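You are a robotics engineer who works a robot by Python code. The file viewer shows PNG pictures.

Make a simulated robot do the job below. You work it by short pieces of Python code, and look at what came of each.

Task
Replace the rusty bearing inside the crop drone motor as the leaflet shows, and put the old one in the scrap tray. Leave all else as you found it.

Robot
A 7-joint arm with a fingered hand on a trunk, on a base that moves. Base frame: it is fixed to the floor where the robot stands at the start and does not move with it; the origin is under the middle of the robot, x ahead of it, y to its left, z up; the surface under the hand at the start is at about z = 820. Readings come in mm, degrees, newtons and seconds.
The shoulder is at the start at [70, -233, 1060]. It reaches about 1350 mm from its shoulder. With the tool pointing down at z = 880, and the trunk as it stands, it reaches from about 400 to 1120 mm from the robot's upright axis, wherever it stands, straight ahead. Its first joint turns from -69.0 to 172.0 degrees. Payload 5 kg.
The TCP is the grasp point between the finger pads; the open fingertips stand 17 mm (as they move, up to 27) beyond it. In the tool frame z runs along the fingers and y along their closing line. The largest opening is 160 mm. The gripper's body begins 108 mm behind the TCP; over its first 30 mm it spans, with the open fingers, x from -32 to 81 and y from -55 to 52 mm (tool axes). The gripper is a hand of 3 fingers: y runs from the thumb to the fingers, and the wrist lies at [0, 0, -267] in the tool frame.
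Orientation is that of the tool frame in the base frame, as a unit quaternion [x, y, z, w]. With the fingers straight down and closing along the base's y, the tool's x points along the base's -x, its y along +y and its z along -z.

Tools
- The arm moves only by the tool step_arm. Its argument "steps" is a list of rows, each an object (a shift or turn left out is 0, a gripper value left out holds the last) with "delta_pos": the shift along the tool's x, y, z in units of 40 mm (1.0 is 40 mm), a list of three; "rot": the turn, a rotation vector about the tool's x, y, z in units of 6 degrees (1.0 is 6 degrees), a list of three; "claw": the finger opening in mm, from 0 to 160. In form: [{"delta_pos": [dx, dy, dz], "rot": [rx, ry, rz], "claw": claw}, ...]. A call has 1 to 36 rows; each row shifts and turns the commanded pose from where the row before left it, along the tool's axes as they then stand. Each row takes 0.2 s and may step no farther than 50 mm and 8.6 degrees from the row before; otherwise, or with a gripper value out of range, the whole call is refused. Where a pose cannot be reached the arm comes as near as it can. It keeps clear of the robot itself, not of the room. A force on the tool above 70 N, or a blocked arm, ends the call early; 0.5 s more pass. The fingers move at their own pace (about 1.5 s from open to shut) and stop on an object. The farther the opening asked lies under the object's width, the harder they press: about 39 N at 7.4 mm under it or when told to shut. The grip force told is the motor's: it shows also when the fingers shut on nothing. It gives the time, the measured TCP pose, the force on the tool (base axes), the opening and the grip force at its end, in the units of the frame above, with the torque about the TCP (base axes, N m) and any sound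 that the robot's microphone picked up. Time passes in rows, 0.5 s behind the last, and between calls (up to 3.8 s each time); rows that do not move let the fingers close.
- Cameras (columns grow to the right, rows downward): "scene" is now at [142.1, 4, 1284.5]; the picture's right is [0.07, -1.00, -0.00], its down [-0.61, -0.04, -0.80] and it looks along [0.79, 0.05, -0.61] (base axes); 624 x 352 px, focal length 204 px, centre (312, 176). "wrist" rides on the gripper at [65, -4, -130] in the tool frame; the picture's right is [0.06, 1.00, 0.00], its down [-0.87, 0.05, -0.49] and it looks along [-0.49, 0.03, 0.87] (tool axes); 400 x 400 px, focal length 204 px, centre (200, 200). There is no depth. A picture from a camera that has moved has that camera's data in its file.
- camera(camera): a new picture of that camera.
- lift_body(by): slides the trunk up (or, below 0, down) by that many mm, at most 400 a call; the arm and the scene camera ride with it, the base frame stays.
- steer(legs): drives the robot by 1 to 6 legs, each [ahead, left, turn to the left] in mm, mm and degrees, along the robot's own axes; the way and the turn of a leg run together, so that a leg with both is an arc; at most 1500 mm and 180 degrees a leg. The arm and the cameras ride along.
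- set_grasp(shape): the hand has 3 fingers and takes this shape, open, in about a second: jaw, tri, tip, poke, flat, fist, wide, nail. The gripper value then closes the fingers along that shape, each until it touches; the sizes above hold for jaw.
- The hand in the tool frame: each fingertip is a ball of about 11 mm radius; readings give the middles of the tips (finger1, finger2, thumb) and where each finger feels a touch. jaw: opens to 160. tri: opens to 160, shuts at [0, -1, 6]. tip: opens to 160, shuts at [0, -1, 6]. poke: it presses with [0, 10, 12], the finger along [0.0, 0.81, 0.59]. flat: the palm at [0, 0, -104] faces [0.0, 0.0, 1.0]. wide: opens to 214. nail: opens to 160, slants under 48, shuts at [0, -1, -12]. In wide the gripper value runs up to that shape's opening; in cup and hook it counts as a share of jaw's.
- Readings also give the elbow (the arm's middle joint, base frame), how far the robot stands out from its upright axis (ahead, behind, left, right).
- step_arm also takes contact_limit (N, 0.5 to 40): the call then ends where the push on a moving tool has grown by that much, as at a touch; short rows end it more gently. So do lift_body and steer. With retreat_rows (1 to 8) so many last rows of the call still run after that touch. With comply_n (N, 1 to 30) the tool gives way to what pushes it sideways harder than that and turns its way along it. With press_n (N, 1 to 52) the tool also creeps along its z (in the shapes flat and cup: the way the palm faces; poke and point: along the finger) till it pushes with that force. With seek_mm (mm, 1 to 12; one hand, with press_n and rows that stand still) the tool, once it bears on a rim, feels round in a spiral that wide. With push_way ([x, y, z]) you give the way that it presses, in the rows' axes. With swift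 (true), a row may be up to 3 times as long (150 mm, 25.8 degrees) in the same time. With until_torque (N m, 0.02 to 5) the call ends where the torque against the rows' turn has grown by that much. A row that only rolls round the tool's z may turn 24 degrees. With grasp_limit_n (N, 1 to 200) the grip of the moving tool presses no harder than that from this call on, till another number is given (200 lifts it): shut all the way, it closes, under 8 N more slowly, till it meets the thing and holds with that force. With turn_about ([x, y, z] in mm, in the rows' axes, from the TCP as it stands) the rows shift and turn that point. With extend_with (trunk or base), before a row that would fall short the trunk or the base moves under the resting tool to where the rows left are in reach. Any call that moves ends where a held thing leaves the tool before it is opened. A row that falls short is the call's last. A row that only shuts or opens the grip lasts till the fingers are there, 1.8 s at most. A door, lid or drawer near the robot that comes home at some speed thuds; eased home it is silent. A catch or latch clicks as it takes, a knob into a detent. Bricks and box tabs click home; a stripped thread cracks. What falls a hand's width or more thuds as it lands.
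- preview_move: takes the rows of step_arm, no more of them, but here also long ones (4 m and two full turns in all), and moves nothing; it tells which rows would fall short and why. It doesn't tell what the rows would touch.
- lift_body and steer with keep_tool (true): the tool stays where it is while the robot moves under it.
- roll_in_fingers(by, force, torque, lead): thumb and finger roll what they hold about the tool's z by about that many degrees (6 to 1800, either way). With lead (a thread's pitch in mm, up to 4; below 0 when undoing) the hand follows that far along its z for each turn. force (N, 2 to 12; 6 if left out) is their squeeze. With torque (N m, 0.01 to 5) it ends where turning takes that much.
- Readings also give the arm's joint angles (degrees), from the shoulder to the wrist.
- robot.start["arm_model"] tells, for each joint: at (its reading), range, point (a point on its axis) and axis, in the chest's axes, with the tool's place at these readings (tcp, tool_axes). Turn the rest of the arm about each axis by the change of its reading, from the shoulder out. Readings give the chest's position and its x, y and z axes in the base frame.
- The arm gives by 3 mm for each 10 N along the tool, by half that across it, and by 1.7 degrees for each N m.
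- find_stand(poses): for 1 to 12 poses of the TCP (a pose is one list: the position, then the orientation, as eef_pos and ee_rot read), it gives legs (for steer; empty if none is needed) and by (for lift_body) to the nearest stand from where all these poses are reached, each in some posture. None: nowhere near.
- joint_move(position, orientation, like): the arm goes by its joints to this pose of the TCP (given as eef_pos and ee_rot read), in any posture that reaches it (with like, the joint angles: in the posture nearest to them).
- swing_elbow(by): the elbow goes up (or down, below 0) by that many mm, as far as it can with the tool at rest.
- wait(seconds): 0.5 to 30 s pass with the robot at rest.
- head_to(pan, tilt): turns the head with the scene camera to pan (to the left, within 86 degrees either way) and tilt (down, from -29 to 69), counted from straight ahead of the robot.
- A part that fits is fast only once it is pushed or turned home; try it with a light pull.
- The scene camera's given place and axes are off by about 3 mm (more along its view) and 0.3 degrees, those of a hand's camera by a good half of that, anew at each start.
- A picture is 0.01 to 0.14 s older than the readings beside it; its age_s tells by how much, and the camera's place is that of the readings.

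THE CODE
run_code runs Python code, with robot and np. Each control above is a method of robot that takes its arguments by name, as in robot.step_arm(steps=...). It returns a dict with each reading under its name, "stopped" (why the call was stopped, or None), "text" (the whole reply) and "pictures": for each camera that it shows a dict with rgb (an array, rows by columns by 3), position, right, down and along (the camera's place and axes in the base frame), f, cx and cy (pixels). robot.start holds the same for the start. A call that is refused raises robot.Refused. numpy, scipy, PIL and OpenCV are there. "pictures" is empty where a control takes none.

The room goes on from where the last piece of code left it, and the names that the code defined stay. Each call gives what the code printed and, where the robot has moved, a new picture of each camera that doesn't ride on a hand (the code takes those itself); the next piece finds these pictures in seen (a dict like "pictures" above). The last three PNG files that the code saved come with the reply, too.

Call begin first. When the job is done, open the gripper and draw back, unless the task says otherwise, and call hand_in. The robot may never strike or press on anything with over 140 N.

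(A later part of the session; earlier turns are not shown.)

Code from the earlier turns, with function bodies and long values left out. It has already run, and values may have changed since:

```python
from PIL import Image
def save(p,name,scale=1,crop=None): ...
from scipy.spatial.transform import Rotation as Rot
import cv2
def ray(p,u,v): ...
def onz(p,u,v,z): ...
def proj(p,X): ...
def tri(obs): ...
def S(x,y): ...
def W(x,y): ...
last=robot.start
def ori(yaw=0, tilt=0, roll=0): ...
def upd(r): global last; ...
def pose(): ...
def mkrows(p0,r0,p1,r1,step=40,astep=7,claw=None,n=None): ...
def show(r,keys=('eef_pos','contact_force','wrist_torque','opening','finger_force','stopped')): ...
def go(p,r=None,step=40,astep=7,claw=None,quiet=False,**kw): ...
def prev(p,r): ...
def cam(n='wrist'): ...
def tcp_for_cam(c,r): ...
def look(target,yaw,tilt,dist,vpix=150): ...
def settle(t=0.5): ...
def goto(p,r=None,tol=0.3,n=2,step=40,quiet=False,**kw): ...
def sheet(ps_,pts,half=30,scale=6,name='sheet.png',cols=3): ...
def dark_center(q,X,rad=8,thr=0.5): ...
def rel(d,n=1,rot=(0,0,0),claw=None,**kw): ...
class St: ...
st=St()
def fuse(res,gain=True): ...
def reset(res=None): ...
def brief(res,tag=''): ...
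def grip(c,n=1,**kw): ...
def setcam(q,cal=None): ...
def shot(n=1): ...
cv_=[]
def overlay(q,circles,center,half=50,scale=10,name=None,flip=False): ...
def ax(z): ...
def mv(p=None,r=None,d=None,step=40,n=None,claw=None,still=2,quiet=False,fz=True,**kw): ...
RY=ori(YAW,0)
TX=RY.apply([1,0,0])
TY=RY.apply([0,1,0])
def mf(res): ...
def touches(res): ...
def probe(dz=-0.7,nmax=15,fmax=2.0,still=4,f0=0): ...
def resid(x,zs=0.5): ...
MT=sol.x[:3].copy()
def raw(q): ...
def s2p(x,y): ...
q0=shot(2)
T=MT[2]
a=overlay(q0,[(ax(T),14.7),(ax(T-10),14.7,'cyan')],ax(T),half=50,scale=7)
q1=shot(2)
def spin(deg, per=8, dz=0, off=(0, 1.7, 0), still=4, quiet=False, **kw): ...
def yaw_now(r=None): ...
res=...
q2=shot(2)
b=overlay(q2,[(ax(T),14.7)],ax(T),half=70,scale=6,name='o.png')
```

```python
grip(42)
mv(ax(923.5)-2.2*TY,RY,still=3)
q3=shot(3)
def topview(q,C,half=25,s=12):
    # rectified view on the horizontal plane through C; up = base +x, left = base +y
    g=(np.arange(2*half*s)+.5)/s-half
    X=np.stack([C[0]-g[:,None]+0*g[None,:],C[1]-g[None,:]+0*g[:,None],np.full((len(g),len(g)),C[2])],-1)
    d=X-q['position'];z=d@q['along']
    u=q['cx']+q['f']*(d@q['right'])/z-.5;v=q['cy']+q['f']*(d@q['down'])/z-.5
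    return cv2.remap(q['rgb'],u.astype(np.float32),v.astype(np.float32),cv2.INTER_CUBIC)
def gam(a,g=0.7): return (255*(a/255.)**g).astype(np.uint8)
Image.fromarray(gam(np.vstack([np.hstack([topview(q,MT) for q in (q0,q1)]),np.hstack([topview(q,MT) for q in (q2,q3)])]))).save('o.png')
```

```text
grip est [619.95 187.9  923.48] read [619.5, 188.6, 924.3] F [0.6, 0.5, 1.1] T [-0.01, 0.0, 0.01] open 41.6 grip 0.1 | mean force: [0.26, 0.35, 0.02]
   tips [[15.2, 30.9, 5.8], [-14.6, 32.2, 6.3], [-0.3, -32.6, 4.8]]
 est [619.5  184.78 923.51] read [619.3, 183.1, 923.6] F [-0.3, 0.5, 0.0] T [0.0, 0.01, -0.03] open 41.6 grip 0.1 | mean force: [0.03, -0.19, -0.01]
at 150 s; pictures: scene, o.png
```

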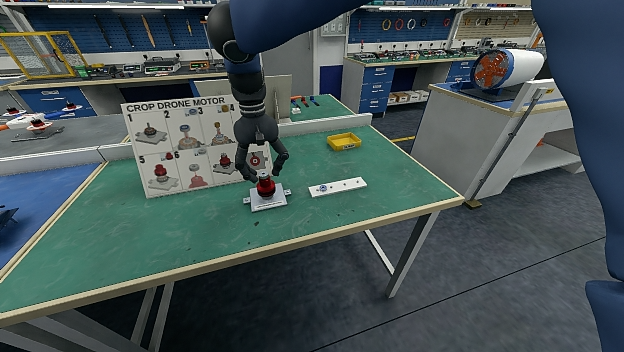

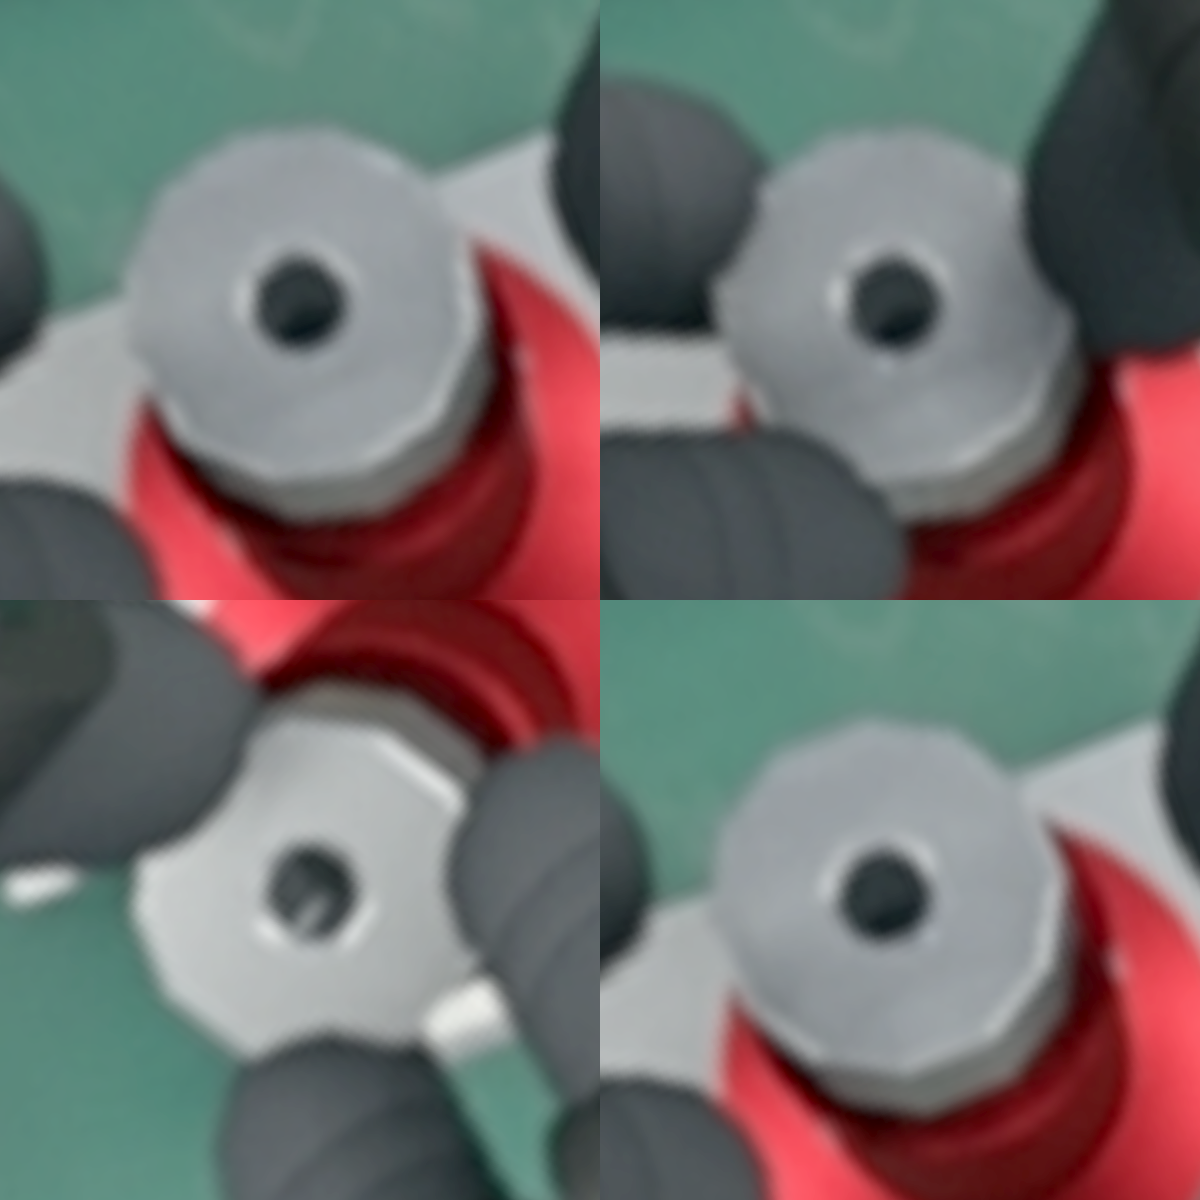

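```python
for q in (q0,q1,q2,q3):
    print(q['tcp'],q['read'][0],np.degrees((q['read'][1]*q['R'].inv()).as_rotvec()),np.round(dark_center(q,MT,7),2))
print(last['joint angles'],last['chest position'],last['robot x, y, heading'])
g0=cv2.cvtColor(q0['rgb'],cv2.COLOR_RGB2GRAY);g3=cv2.cvtColor(q3['rgb'],cv2.COLOR_RGB2GRAY)
Image.fromarray(np.dstack([g0,g3,g3])).crop((50,40,350,290)).resize((1200,1000),Image.BICUBIC).save('o.png')
pts=cv2.goodFeaturesToTrack(g0,40,0.02,12)
p1,s_,e_=cv2.calcOpticalFlowPyrLK(g0,g3,pts,None,winSize=(11,11))
for a,b in zip(pts[:,0],p1[:,0]): print(a,b-a)
```

```text
[619.28 185.55 923.5 ] [618.9 185.6 923.5] [ 0.09  0.02 -0.25] [202.17 188.23]
[619.28 185.55 923.5 ] [619.1 185.2 923.2] [-0.13 -0.02 -0.14] [202.81 188.35]
[619.95 187.9  923.48] [620.  189.1 926.1] [ 0.33 -0.13  0.08] [202.04 187.47]
[619.5  184.78 923.51] [619.3 183.1 923.6] [-0.2   0.06 -0.06] [204.56 189.63]
[132.0, 2.0, -112.2, 104.6, -59.2, 35.6, 84.1] [3.9, -2.0, 1060.1] [-1.8, -1.6, -0.1]
[150. 138.] [2.12 1.24]
[ 19. 124.] [3.38 1.27]
[266. 161.] [1.53 0.42]
[252. 143.] [1.63 1.49]
[154. 169.] [ 1.82 -0.1 ]
[132. 140.] [2.12 1.14]
[274. 339.] [0.44 0.21]
[269. 146.] [1.54 1.32]
[ 76. 149.] [2.77 1.09]
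[241. 192.] [1.56 0.37]
[134. 159.] [2.09 1.18]
[150.  98.] [2.29 1.56]
[170. 193.] [-0.6   0.92]
[ 43. 126.] [3.15 1.26]
[180. 185.] [2.22 2.29]
[374. 237.] [1.4  1.45]
[256. 104.] [1.77 1.71]
[190. 112.] [2.11 1.59]
[222. 184.] [1.65 0.29]
[ 64. 103.] [3.23 1.38]
[159. 329.] [ 1.39 -0.38]
[  2. 126.] [3.19 0.94]
[218. 304.] [1.11 0.51]
[171. 109.] [2.36 1.64]
[262. 200.] [0.7  0.29]
[237. 113.] [1.58 1.8 ]
[214. 113.] [1.6  1.74]
[119. 342.] [-0.16 -0.48]
[ 36. 138.] [3.74 0.12]
[177. 271.] [1.37 1.2 ]
[259. 268.] [1.4  0.97]
[296. 224.] [0.67 0.  ]
[185. 304.] [1.61 0.42]
[111. 186.] [ 0.37 -0.01]
[  2. 321.] [ 0.5  -0.11]
[188. 252.] [1.56 1.2 ]
[184. 284.] [1.78 0.16]
[238. 305.] [0.88 0.67]
[239. 285.] [1.01 0.48]
[277. 286.] [1.14 0.98]
at 150 s; pictures: o.png
```

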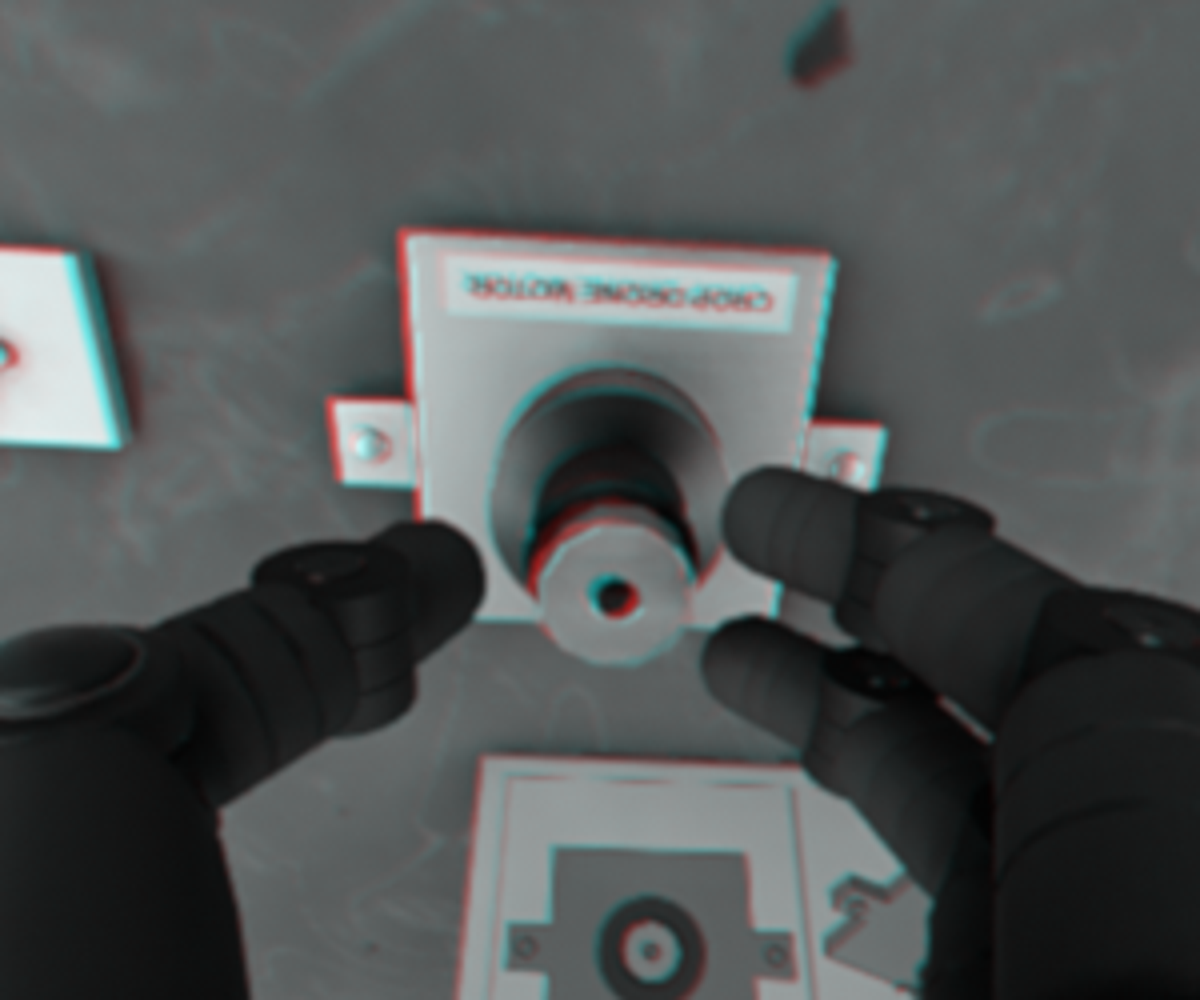

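```python
def toolpt(q,uv_,z):
    return q['R'].inv().apply(onz(q,*uv_,z)-q['tcp'])
print(toolpt(q1,(203.3,188.3),T))
REF=toolpt(q1,(203.3,188.3),T)[:2]
def centre_hole(z=None,ref=None,n=2):
    z=T if z is None else z; ref=REF if ref is None else ref
    for i in range(n):
        q=shot(); c=dark_center(q,ax(z),7); X=onz(q,*c,z)
        st.p[:2]-=(X-ax(z))[:2]
        tgt=ax(st.p[2])-st.r.apply([ref[0],ref[1],0]); tgt[2]=st.p[2]
        print('hole px',np.round(c,2),'move',tgt-st.p)
        if np.linalg.norm(tgt-st.p)<0.2: break
        mv(tgt,still=3,fz=False,quiet=True)
centre_hole(n=3)
res=grip(0,grasp_limit_n=22)
res=mv(d=[0,0,0],still=5)
qs=[shot()]
for i in range(8):
    res=spin(4,per=2,off=(REF[0],REF[1],0),still=5,quiet=True)
    print(round(yaw_now()),mf(res),res['wrist_torque'],res['opening'],touches(res))
    qs.append(shot())
    if abs(res['wrist_torque'][2])>0.5: break
Image.fromarray(gam(np.vstack([np.hstack([topview(q,MT,20,10) for q in (qs+qs)[j*3:j*3+3]]) for j in range(3)]))).save('o.png')
```

```text
[0.44 2.61 2.12]
hole px [204.55 189.64] move [0.64 1.29 0.  ]
hole px [203.63 188.06] move [-0.27  0.14  0.  ]
hole px [202.43 187.68] move [-0.2  -0.79  0.  ]
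grip est [620.08 184.83 923.51] read [619.6, 184.2, 924.4] F [0.6, -1.9, 0.4] T [-0.02, 0.0, -0.02] open 17.3 grip 16.2 | mean force: [0.01, -0.52, 0.13] ; touch: [[9.4, 11.7, 5.4], [-10.1, 13.4, 6.4], [-1.3, -11.5, 5.0]]
   tips [[14.9, 17.8, 6.0], [-14.6, 20.1, 5.5], [0.7, -19.8, 4.8]]
 est [620.08 184.83 923.51] read [619.6, 184.2, 924.3] F [0.0, -2.8, -0.7] T [0.0, -0.02, -0.03] open 17.4 grip 22.0 | mean force: [-0.14, -1.96, -0.07] ; touch: [[9.1, 12.4, 5.1], [-9.9, 13.0, 7.4], [-0.9, -10.7, 5.4]]
24 [-2.62 -4.55  0.1 ] [-0.02, 0.01, 0.0] 17.4 ['touch: [[9.7, 12.2, 5.4], [-10.2, 13.5, 5.8], [-0.9, -11.1, 5.4]]']
28 [-2.46 -5.03  0.06] [-0.03, -0.01, 0.0] 17.4 ['touch: [[9.8, 12.1, 4.7], [-10.2, 12.9, 6.3], [-0.7, -10.6, 5.7]]']
32 [-2.29 -5.67 -0.15] [-0.08, -0.01, -0.05] 17.4 ['touch: [[9.8, 11.8, 4.8], [-10.5, 12.9, 6.1], [-0.6, -11.2, 4.8]]']
36 [-0.04 -5.25  0.01] [0.0, -0.03, -0.03] 17.4 ['touch: [[8.9, 12.5, 4.9], [-10.7, 12.8, 6.5], [-1.8, -11.3, 5.3]]']
40 [ 1.07 -3.52  0.26] [-0.01, -0.02, 0.01] 17.4 ['touch: [[9.4, 11.4, 4.3], [-9.7, 13.6, 5.9], [-0.8, -11.0, 5.0]]']
44 [ 1.35 -3.98  1.17] [-0.05, 0.0, -0.02] 16.7 ['touch: [[8.9, 12.4, 7.2], [-10.6, 13.3, 6.3], [-2.2, -11.3, 4.8]]']
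48 [ 1.02 -4.59  0.35] [-0.06, 0.01, -0.03] 16.6 ['touch: [[9.4, 11.2, 5.7], [-11.2, 13.4, 6.3], [-0.9, -10.8, 5.4]]']
52 [ 1.48 -4.52  0.27] [-0.02, 0.02, -0.03] 16.6 ['touch: [[9.2, 12.0, 6.5], [-10.7, 12.8, 5.8], [-0.3, -11.0, 4.8]]']
at 168 s; pictures: scene, o.png
```

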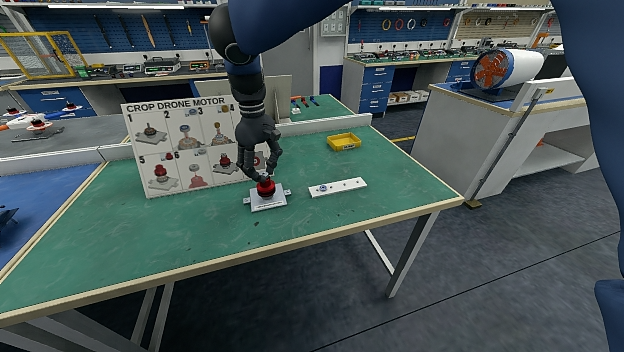

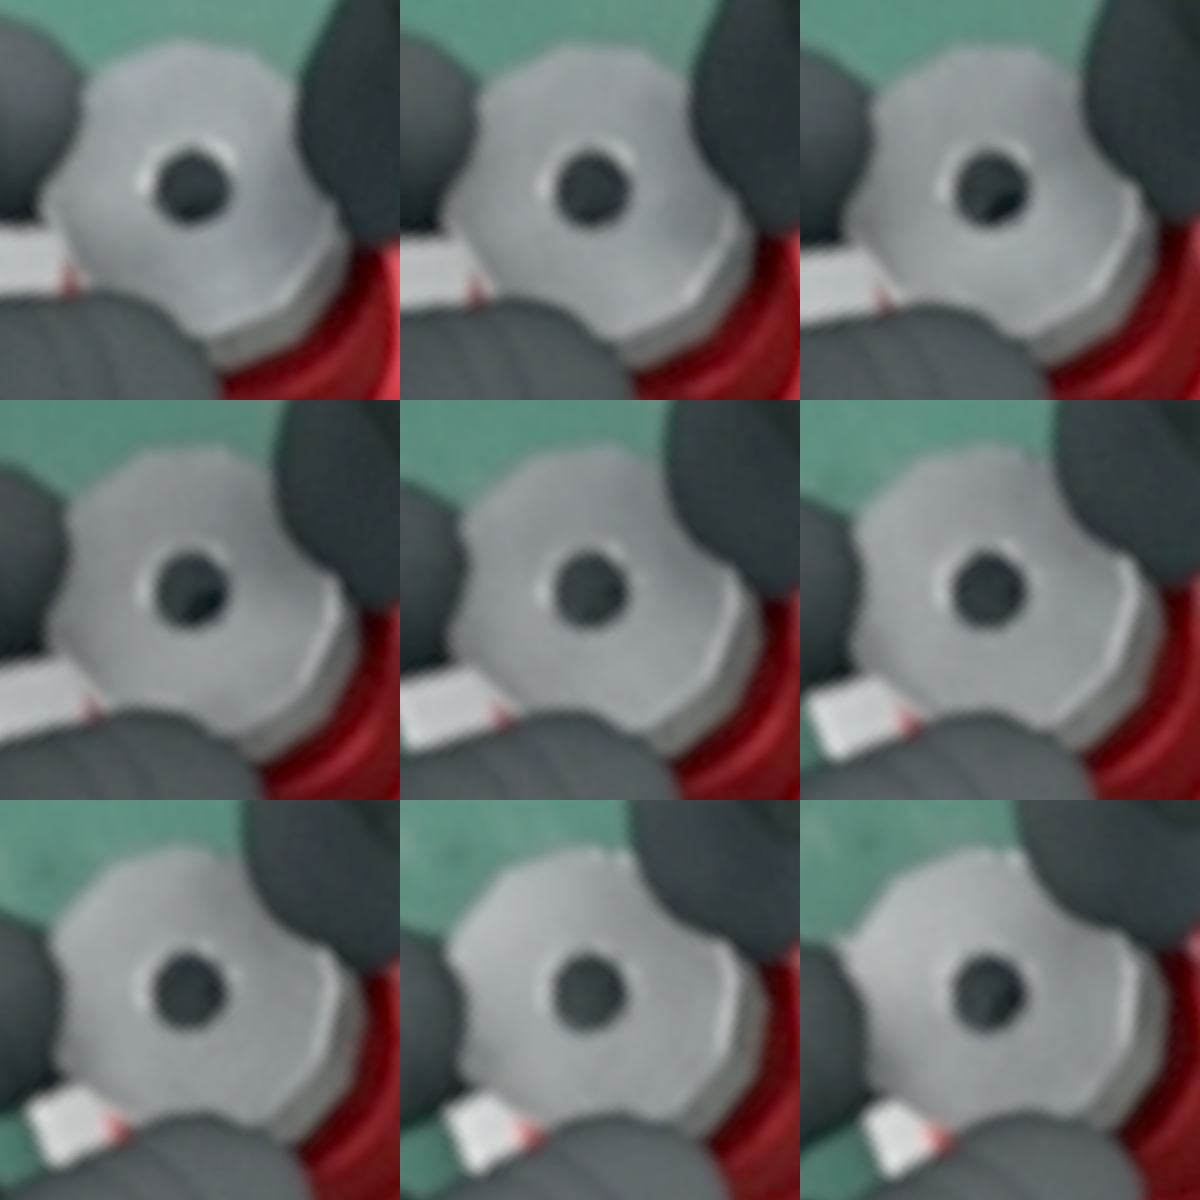

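```python
def relax(res,fz0=0,kl=7.,kz=4.,gain=0.8,maxd=1.0):
    f=mf(res); d=np.array([f[0]/kl,f[1]/kl,(f[2]-fz0)/kz])*gain
    return np.clip(d,-maxd,maxd)
OFF=(0.3,1.9,0)
for i in range(7):
    d=relax(res,fz0=-1.0)
    mv(d=d,still=0,fz=False,quiet=True)
    res=spin(24,per=6,off=OFF,still=4,quiet=True)
    print(round(yaw_now()),st.p,mf(res),res['wrist_torque'],res['opening'],res['joint angles'][-1],res['stopped'])
    if res['stopped'] or abs(res['wrist_torque'][2])>0.4: break
print(res['text'])
q4=shot(2); save(q4,'w.png',3,(50,50,350,350))
```

```text
76 [621.51 186.12 923.77] [1.59 0.07 0.17] [0.05, 0.03, -0.07] 16.8 31.4 None
100 [621.59 186.92 924.  ] [ 4.    0.11 -0.22] [0.02, 0.04, -0.05] 14.5 9.4 None
124 [621.64 187.62 924.16] [1.61 1.17 0.  ] [0.03, 0.03, -0.01] 14.8 -12.9 None
148 [621.17 188.21 924.36] [3.87 3.07 0.1 ] [0.02, -0.01, -0.02] 14.7 -34.7 None
172 [620.83 188.72 924.58] [-0.58  6.04 -1.09] [0.01, 0.01, -0.04] 14.0 -58.0 None
-164 [619.98 189.23 924.56] [-4.32  2.25 -0.2 ] [-0.03, 0.01, -0.06] 13.7 -81.3 None
-140 [618.85 189.01 924.72] [-4.28  4.21  0.17] [-0.03, 0.03, 0.01] 14.1 -106.5 None
time_s: 182.5
eef_pos: [618.9, 190.2, 924.4]
ee_rot: [0.94, 0.342, 0.0, -0.002]
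contact_force: [-3.4, 3.7, -0.3]
mean force: [-4.28, 4.21, 0.17]
wrist_torque: [-0.03, 0.03, 0.01]
opening: 14.1
finger_force: 22.2
shape: tip
fingertips: [[15.4, 11.8, 4.2], [-15.5, 17.1, 6.0], [0.9, -17.2, 4.6]]
touch: [[9.2, 10.2, 4.2], [-10.8, 13.9, 6.9], [-2.4, -10.2, 4.5]]
joint angles: [144.5, -4.6, -127.5, 106.3, -34.3, 41.4, -106.5]
elbow: [412.1, -161.6, 1502.0]
joints allow a turn about the tool's z of: [290.0, -70.0]
trunk travel left (down, up): [-450.0, 490.0]
robot x, y, heading: [-1.8, -1.6, -0.1]
stands out: [690.0, 280.0, 280.0, 308.0]
chest position: [4.0, -0.4, 1059.7]
chest axes: [[1.0, 0.0, -0.0035], [0.0, 1.0, 0.0005], [0.0035, -0.0005, 1.0]]
head pan, tilt: [3.7, 37.1]
at 183 s; pictures: scene, w.png
```

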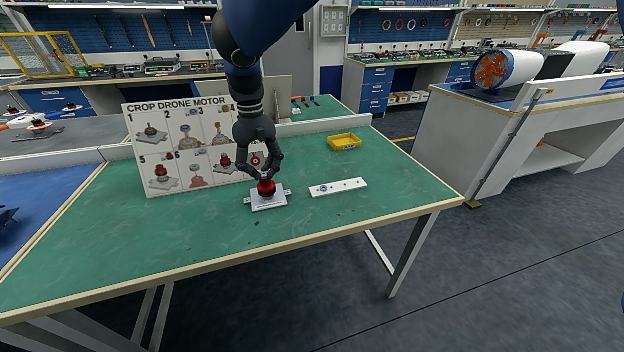

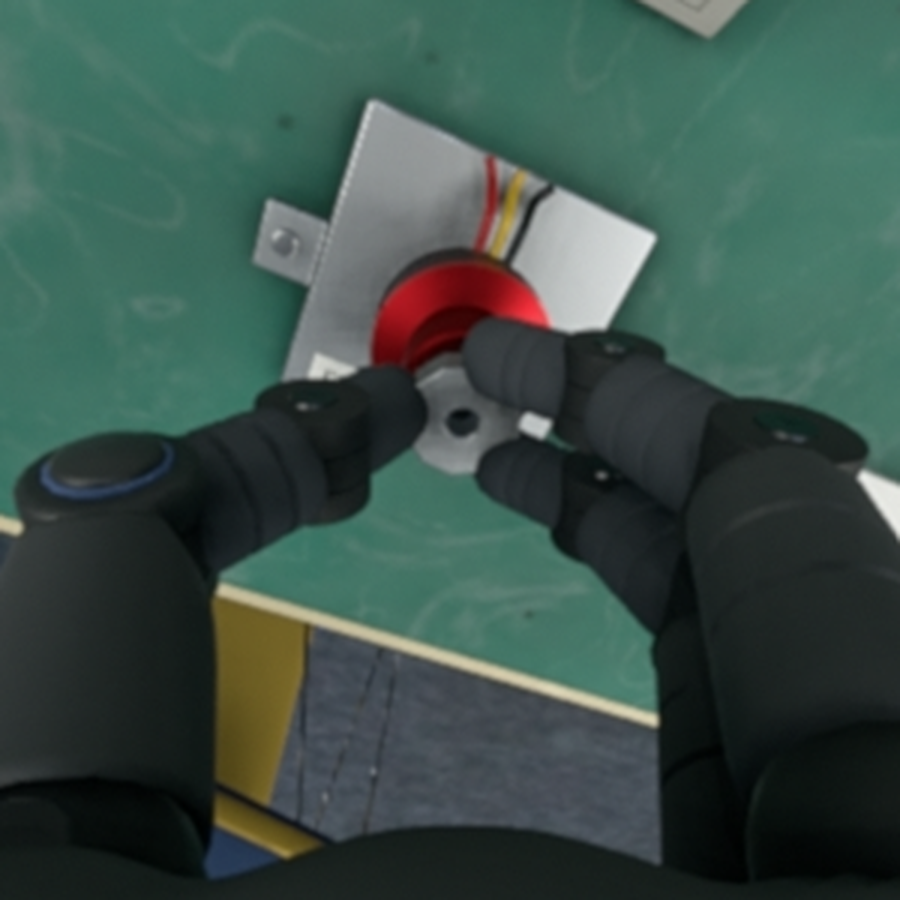

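```python
grip(42)
mv(d=[0,0,10],quiet=True)
mv(r=ori(120,0),quiet=True)
mv(ax(935)-2*TY,RY,quiet=True)
grip(70)
mv([617.5,188,940],ori(20,30),still=4)
q5=shot(3)
a=overlay(cv_[11],[(ax(T),14.7),(ax(T-10),14.7)],ax(905),half=35,scale=10,flip=True)
b=overlay(q5,[(ax(T),14.7),(ax(T-10),14.7)],ax(905),half=35,scale=10,flip=True)
Image.fromarray(gam(np.hstack([a,b]))).save('o.png')
```

```text
grip est [618.85 189.01 924.72] read [618.9, 190.2, 924.4] F [-0.3, -1.0, -0.2] T [-0.03, 0.0, 0.04] open 44.4 grip 0.1 | mean force: [-0.1, 0.6, 0.07]
   tips [[15.0, 31.5, 6.0], [-14.9, 31.7, 6.3], [-0.3, -31.6, 3.3]]
grip est [619.62 185.38 935.13] read [620.7, 186.2, 935.9] F [0.5, 1.4, 0.3] T [0.01, 0.03, -0.01] open 69.3 grip 0.1 | mean force: [0.1, 0.1, 0.07]
   tips [[15.2, 45.8, 6.9], [-15.0, 44.5, 6.4], [-0.2, -46.6, 4.1]]
 est [617.61 187.98 939.95] read [618.4, 187.8, 939.6] F [0.2, 0.4, -0.3] T [-0.01, 0.0, 0.02] open 69.3 grip 0.1 | mean force: [0.15, 0.21, 0.24]
at 196 s; pictures: scene, o.png
```

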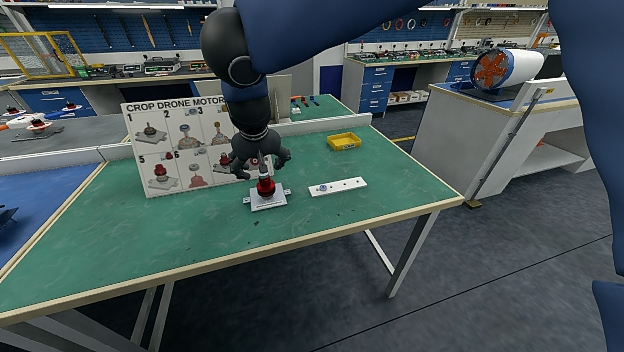

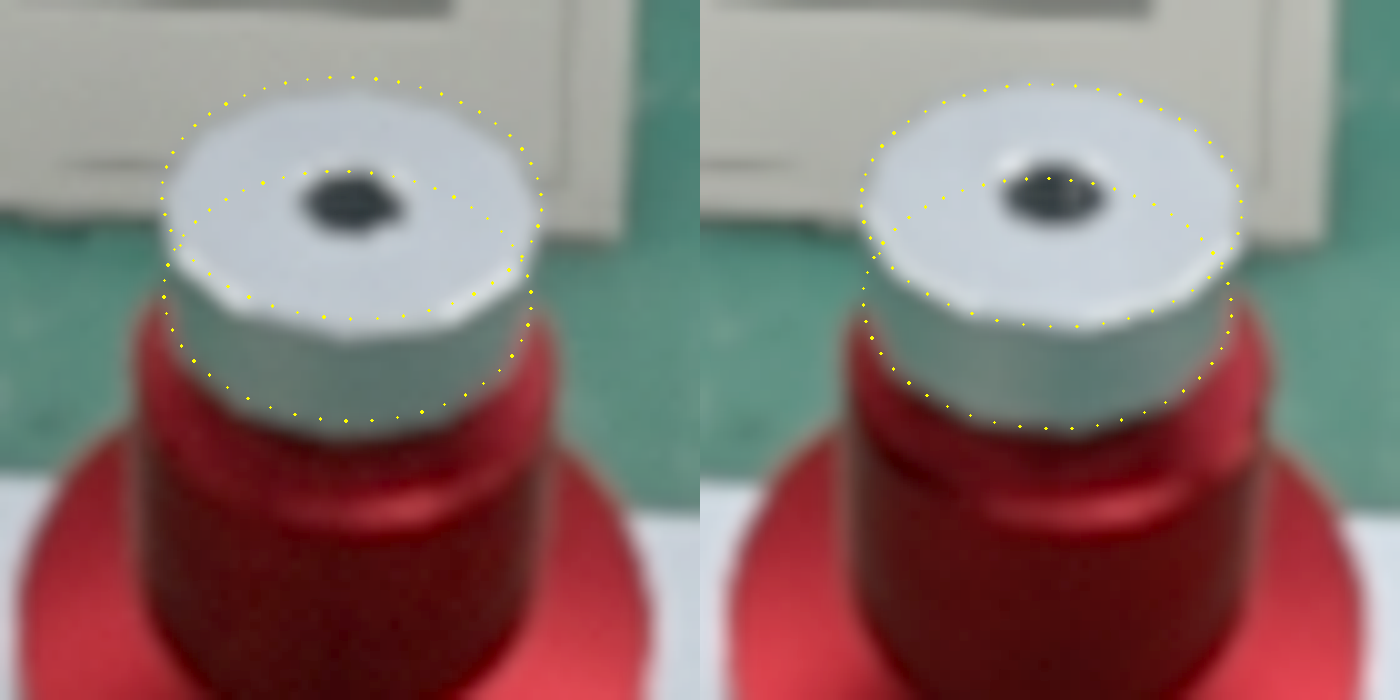

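```python
mv(ax(940)-2*TY,RY,quiet=True)
grip(42)
mv(ax(924.3)-REF[1]*TY-REF[0]*TX,RY,step=6,still=4)
REF=np.array([0.44,2.2])
centre_hole(z=T+1.0,n=2)
res=upd(robot.roll_in_fingers(by=-360,force=8,lead=-1.25)); print(res['text'])
reset(res)
q6=shot(2); save(q6,'w.png',5,(120,110,280,270))
```

```text
grip est [619.48 185.31 939.99] read [619.9, 186.2, 939.6] F [0.1, 1.0, 0.4] T [0.01, -0.01, 0.01] open 41.4 grip 0.1 | mean force: [0.08, -0.04, 0.0]
   tips [[14.6, 30.9, 5.7], [-15.1, 31.6, 6.1], [0.5, -33.4, 4.8]]
 est [620.01 184.81 924.52] read [619.3, 184.6, 926.5] F [1.6, -0.4, 0.3] T [0.02, 0.0, -0.02] open 41.4 grip 0.1 | mean force: [0.11, 0.15, 0.0]
hole px [203.22 187.98] move [-0.34  0.23  0.  ]
hole px [202.09 187.61] move [-0.29 -0.65  0.  ]
time_s: 226.9
eef_pos: [618.9, 187.7, 928.6]
ee_rot: [0.984, 0.175, -0.001, -0.001]
contact_force: [-0.4, 0.4, 0.8]
mean force: [-0.09, 0.19, -0.23]
wrist_torque: [0.0, -0.02, -0.01]
opening: 21.7
finger_force: 0.0
shape: tip
fingertips: [[14.0, 21.5, 6.1], [-15.3, 21.4, 7.2], [-0.2, -23.7, 5.3]]
touch: [-, -, [-1.1, -12.7, 4.9]]
joint angles: [134.5, 1.0, -114.8, 104.7, -55.3, 37.2, -94.9]
elbow: [483.9, -209.3, 1444.6]
trunk travel left (down, up): [-450.0, 490.0]
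robot x, y, heading: [-1.8, -1.6, -0.1]
stands out: [705.0, 280.0, 280.0, 316.0]
chest position: [5.3, -1.0, 1060.0]
chest axes: [[1.0, 0.0001, -0.004], [-0.0001, 1.0, 0.001], [0.004, -0.001, 1.0]]
head pan, tilt: [3.7, 37.1]
fingers rolled: -360.0
strokes: 3
at 227 s; pictures: scene, w.png
```

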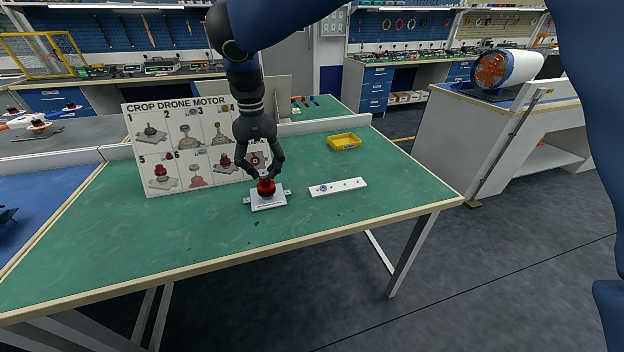

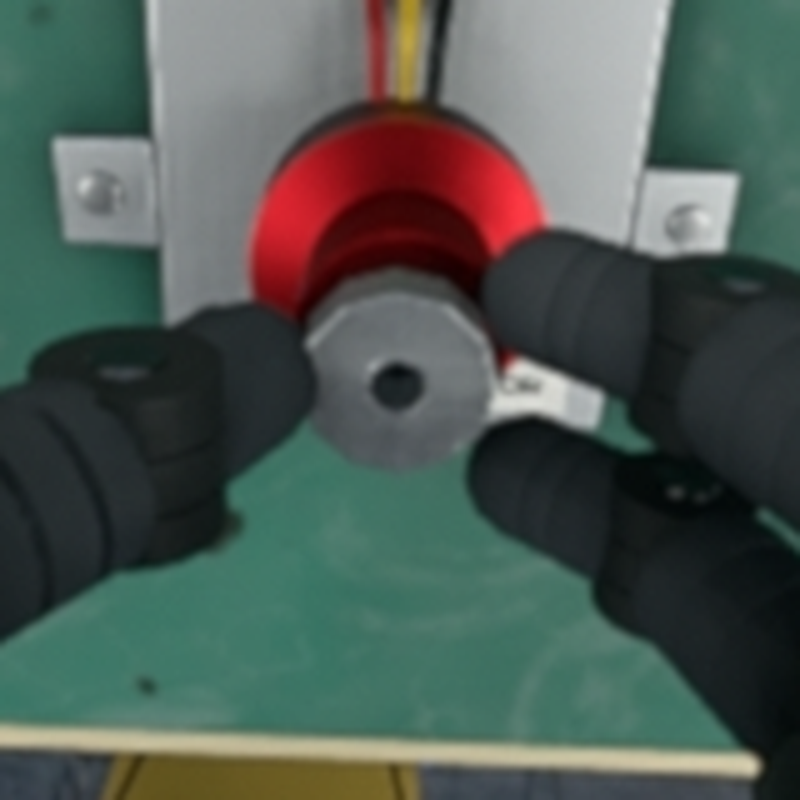

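```python
grip(36)
for d in ([0,0,2],[0,0,-2],[0,0,2],[0,0,-2]): mv(d=d,still=3)
mv([MT[0],MT[1],925.8],ori(200,0),still=3)
q=shot(); c=dark_center(q,ax(T+2.5),7); print(c,toolpt(q,c,T+2.5))
```

```text
grip est [618.9 187.7 928.6] read [619.1, 187.3, 928.4] F [0.0, 0.4, -0.7] T [0.02, 0.0, 0.02] open 37.2 grip 0.1 | mean force: [-0.42, 0.3, -0.05]
   tips [[15.1, 29.2, 6.3], [-15.1, 28.5, 5.8], [-0.7, -29.7, 4.4]]
 est [618.95 188.3  929.9 ] read [619.0, 188.9, 929.2] F [-0.4, 0.3, -0.5] T [0.02, 0.0, -0.04] open 37.2 grip 0.3 | mean force: [-0.07, 0.05, -0.47]
 est [618.77 187.87 928.07] read [618.4, 187.0, 928.4] F [0.4, 0.3, 0.2] T [0.0, -0.01, -0.02] open 37.2 grip 0.1 | mean force: [0.13, 0.04, 0.08]
 est [618.88 187.9  929.45] read [619.2, 188.0, 927.6] F [0.0, 0.3, -0.6] T [0.01, 0.0, -0.01] open 37.2 grip 0.1 | mean force: [-0.29, 0.01, -0.31]
 est [618.76 187.76 927.42] read [618.3, 187.2, 927.3] F [0.6, 0.0, 1.2] T [-0.02, 0.01, 0.01] open 37.2 grip 0.2 | mean force: [-0.21, 0.03, -0.4]
 est [618.75 186.91 925.78] read [618.6, 185.8, 925.7] F [0.7, -0.4, 0.7] T [-0.02, 0.01, 0.01] open 37.2 grip 0.0 | mean force: [0.37, -0.21, -0.31]
(np.float64(198.61778066190786), np.float64(187.27537152351104)) [ 1.16 -0.87  1.9 ]
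at 232 s; pictures: scene
```

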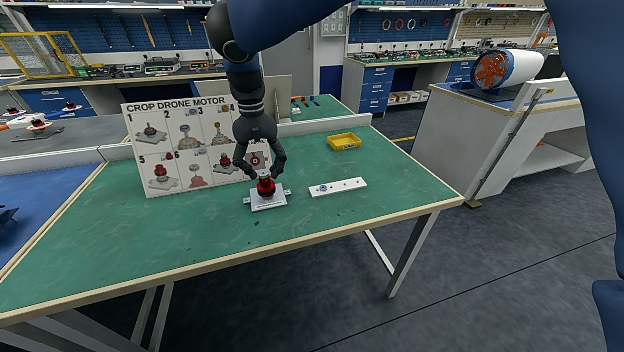

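```python
mv(d=st.r.apply([0.7,-1.3,0]),still=3,fz=False)
q=shot(); c=dark_center(q,ax(T+2.5),7); print(c,toolpt(q,c,T+2.5))
res=upd(robot.roll_in_fingers(by=-720,force=8,lead=-1.25)); print(res['text'])
reset(res)
q6=shot(2); save(q6,'w.png',5,(120,110,280,270))
```

```text
est [618.96 188.37 925.78] read [618.4, 187.7, 926.5] F [-0.1, 0.0, 0.3] T [0.04, 0.02, 0.0] open 37.2 grip 0.1 | mean force: [-0.22, 0.13, 0.33]
(np.float64(199.8869736421021), np.float64(187.67769666386837)) [0.89 0.07 1.9 ]
time_s: 300.3
eef_pos: [617.3, 187.0, 929.5]
ee_rot: [0.985, 0.175, 0.0, 0.006]
contact_force: [-0.2, 1.4, 0.4]
mean force: [0.03, 0.49, -0.09]
wrist_torque: [0.01, -0.04, -0.02]
opening: 23.3
finger_force: 0.1
shape: tip
fingertips: [[14.6, 21.4, 7.5], [-15.0, 22.1, 6.1], [-0.2, -23.5, 5.7]]
touch: [-, -, [0.0, -12.8, 4.9]]
joint angles: [121.9, 3.9, -99.4, 102.2, -76.8, 29.3, -101.1]
elbow: [549.2, -234.9, 1352.1]
trunk travel left (down, up): [-450.0, 490.0]
robot x, y, heading: [-1.8, -1.6, -0.1]
stands out: [704.0, 280.0, 280.0, 318.0]
chest position: [5.6, -1.2, 1059.6]
chest axes: [[1.0, 0.0, -0.0043], [0.0, 1.0, 0.0011], [0.0043, -0.0011, 1.0]]
head pan, tilt: [3.7, 37.1]
fingers rolled: -720.0
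strokes: 7
at 300 s; pictures: scene, w.png
```

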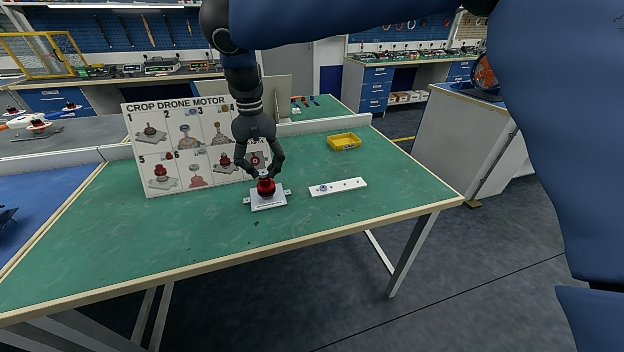

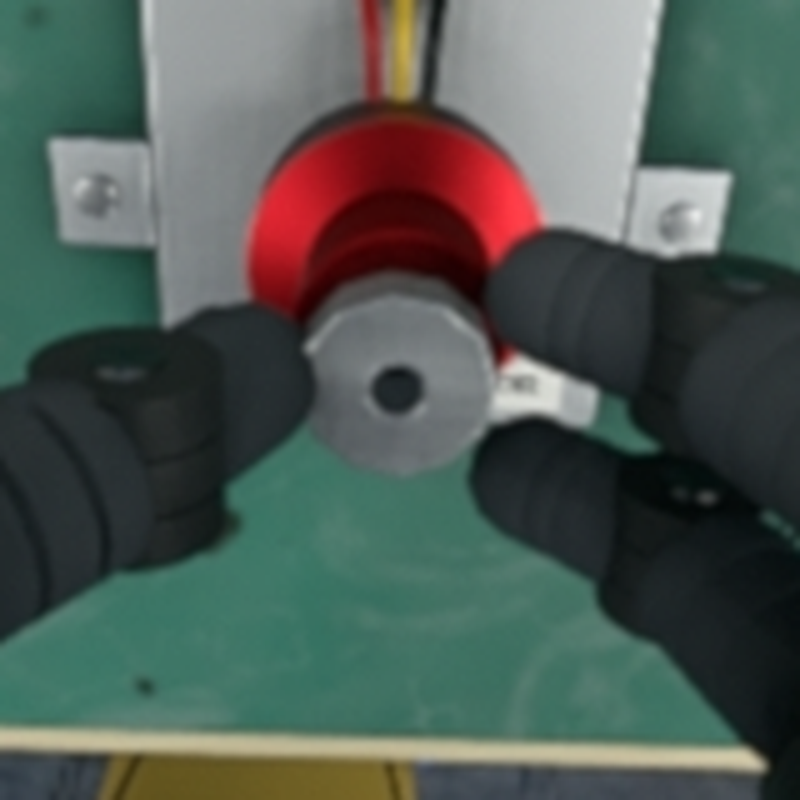

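```python
grip(44)
mv(d=[0,0,14],quiet=True)
mv(r=ori(110,0),quiet=True)
mv(ax(943)-2*TY,RY,quiet=True)
grip(80)
p,r=look(ax(905),20,55,150,150); print(p)
res=mv(p,r,still=4); print(res['joint angles'])
q5=shot(3)
b=overlay(q5,[(ax(T),14.7),(ax(T-10),14.7),(ax(T+5),14.7,'cyan'),(ax(T-17),17.3,'lime')],ax(905),half=45,scale=10,flip=True)
Image.fromarray(gam(np.array(b))).save('o.png')
```

```text
grip est [617.3 187.  929.5] read [617.5, 186.7, 929.3] F [-0.5, -0.1, -0.2] T [-0.01, -0.02, 0.0] open 43.1 grip 0.0 | mean force: [-0.15, 0.52, -0.06]
   tips [[15.2, 32.3, 7.5], [-16.0, 32.0, 5.6], [0.3, -34.4, 4.6]]
grip est [619.58 185.48 942.66] read [619.9, 186.1, 941.7] F [-0.1, 0.3, 0.9] T [0.02, -0.01, 0.0] open 79.5 grip 0.0 | mean force: [-0.21, 0.1, 0.04]
   tips [[15.2, 50.1, 6.9], [-15.5, 50.3, 5.4], [0.2, -51.8, 6.0]]
[620.45 189.25 933.45]
 est [620.36 189.3  933.27] read [620.0, 189.5, 932.6] F [-0.1, 0.5, 0.1] T [-0.04, 0.02, -0.04] open 79.4 grip 0.1 | mean force: [-0.03, -0.1, 0.09]
[132.2, -0.7, -108.4, 133.4, -70.9, -31.5, 116.7]
at 312 s; pictures: scene, o.png
```

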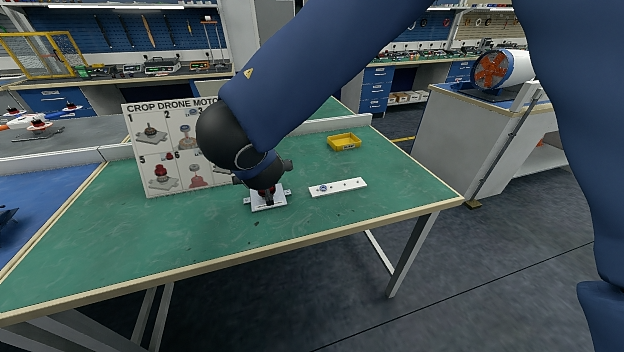

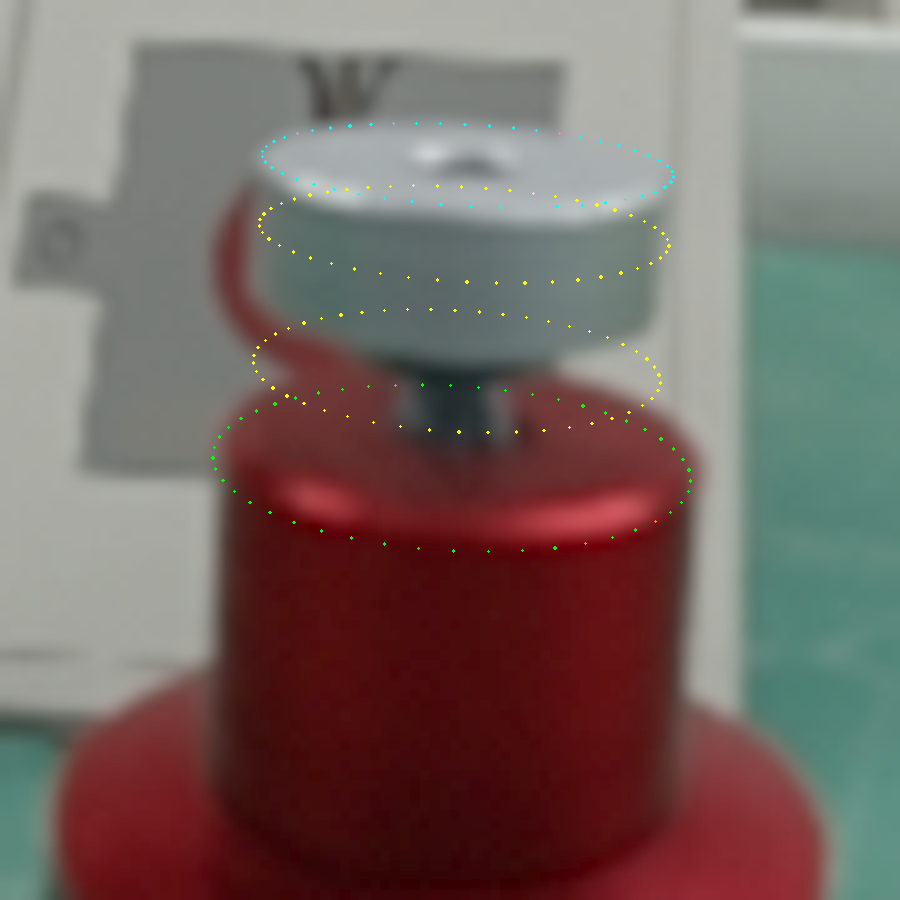

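```python
mv(d=[0,0,12],quiet=True)
mv(ax(945)-1*TY,RY,quiet=True)
grip(42)
mv(ax(928.3)-1.0*TY,RY,step=6,still=4)
centre_hole(z=T+5.2,ref=(0.44,1.5),n=1)
q=shot(); c=dark_center(q,ax(T+5.2),7); print(c,toolpt(q,c,T+5.2))
res=upd(robot.roll_in_fingers(by=-720,force=8,lead=-1.4)); print(res['text'])
reset(res)
q6=shot(2); save(q6,'w.png',5,(120,110,280,270))
```

```text
grip est [618.98 185.96 944.83] read [619.6, 187.0, 943.7] F [0.3, -0.3, -0.1] T [0.01, -0.01, -0.01] open 42.1 grip 0.1 | mean force: [-0.04, -0.16, -0.07]
   tips [[15.0, 31.2, 6.0], [-15.3, 32.0, 6.9], [-0.3, -32.9, 5.6]]
 est [619.03 186.26 928.37] read [618.4, 186.7, 928.8] F [0.1, 0.8, 0.0] T [-0.03, 0.07, -0.03] open 42.1 grip 0.1 | mean force: [-0.01, -0.12, 0.01]
hole px [200.25 187.26] move [-0.4  -1.41  0.  ]
(np.float64(202.0550245575739), np.float64(188.00016420441258)) [0.79 1.67 1.78]
time_s: 329.5
eef_pos: [616.6, 187.5, 936.3]
ee_rot: [0.707, 0.707, -0.001, 0.002]
contact_force: [0.2, -1.1, -1.0]
wrist_torque: [-0.01, 0.0, -0.01]
opening: 15.7
finger_force: 5.5
shape: tip
fingertips: [[14.2, 16.8, 6.6], [-15.9, 16.7, 5.8], [-0.5, -21.1, 3.7]]
touch: [[10.0, 9.8, 6.5], [-9.4, 11.4, 6.1], [0.1, -11.0, 5.8]]
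joint angles: [146.2, -4.9, -128.4, 106.2, -32.9, 42.9, -156.1]
elbow: [400.4, -158.4, 1510.2]
trunk travel left (down, up): [-450.0, 490.0]
robot x, y, heading: [-1.8, -1.6, -0.1]
stands out: [685.0, 280.0, 280.0, 309.0]
chest position: [4.5, -0.8, 1059.0]
chest axes: [[1.0, 0.0, -0.0037], [0.0, 1.0, 0.0009], [0.0037, -0.0009, 1.0]]
head pan, tilt: [3.7, 37.1]
fingers rolled: -250.0
strokes: 2
stopped: it has come off its thread and is still held
at 330 s; pictures: scene, w.png
```

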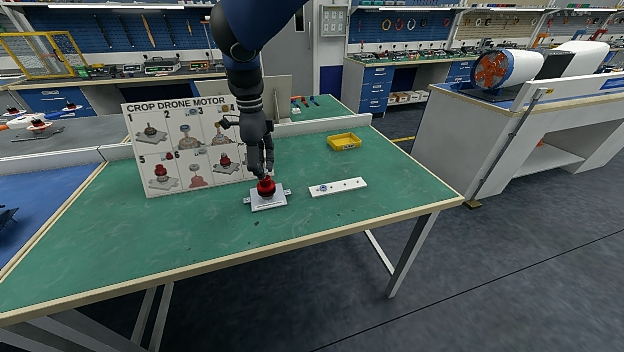

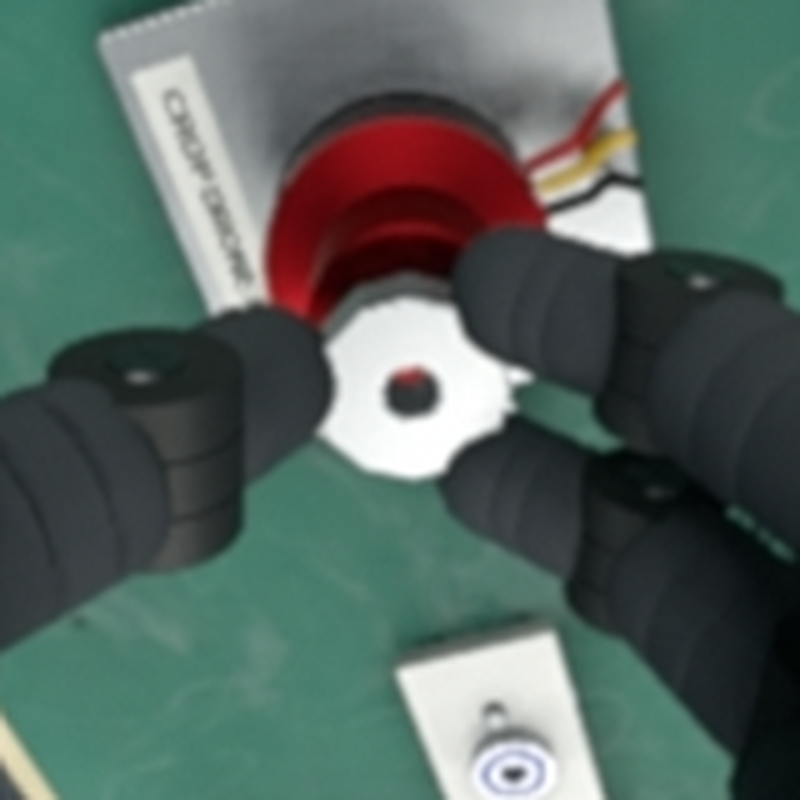

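```python
res=grip(0,grasp_limit_n=9)
mv(d=[0,0,30],step=6)
mv(r=ori(180,0),quiet=True); mv(r=ori(100,0),quiet=True); mv(r=RY,quiet=True)
U=np.array([0.935,0.354,0]);V=np.array([-0.354,0.935,0])
def tb(u,v,z): 
    p=ax(z)+u*U+v*V; return p
mv(tb(70,-140,965),RY,step=25)
mv(tb(70,-140,860),RY,step=25,still=3)
q=shot(2); save(q,'w.png',3); print(last['joint angles'],last['fingertips'])
```

```text
grip est [616.6 187.5 936.3] read [616.6, 187.5, 936.2] F [-0.4, -0.6, -0.1] T [0.02, 0.05, 0.03] open 15.7 grip 6.1 | mean force: [0.13, -0.07, -0.26] ; touch: [[9.0, 9.2, 6.3], [-8.9, 11.2, 5.8], [-0.3, -11.7, 5.2]]
   tips [[14.2, 16.8, 6.6], [-15.9, 16.7, 5.8], [-0.5, -21.1, 3.7]]
 est [616.6 188.  966.2] read [616.6, 188.5, 966.1] F [0.4, 0.0, 0.3] T [-0.01, 0.0, -0.02] open 15.7 grip 6.2 | mean force: [-0.16, 0.09, -0.11] ; touch: [[8.4, 10.5, 6.1], [-8.9, 10.9, 6.0], [-0.7, -10.9, 5.6]]
 est [733.7   81.27 964.94] read [733.3, 82.4, 964.7] F [-0.2, 0.4, -0.1] T [-0.02, 0.01, -0.01] open 16.2 grip 6.7 | mean force: [0.53, -0.39, -0.27] ; touch: [[8.7, 11.7, 6.5], [-9.1, 11.3, 5.9], [0.7, -10.8, 5.7]]
 est [733.97  80.85 859.84] read [734.9, 80.0, 859.0] F [-0.5, -0.2, 0.5] T [0.0, 0.03, -0.02] open 16.2 grip 6.7 | mean force: [0.32, 0.33, -0.37] ; touch: [[8.8, 10.6, 6.3], [-9.1, 10.3, 6.2], [-0.2, -10.6, 4.7]]
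[122.3, 9.9, -115.4, 98.3, -66.5, 28.5, 67.4] [[14.8, 16.8, 5.5], [-15.9, 16.7, 5.8], [0.2, -20.9, 4.6]]
at 344 s; pictures: scene, w.png
```

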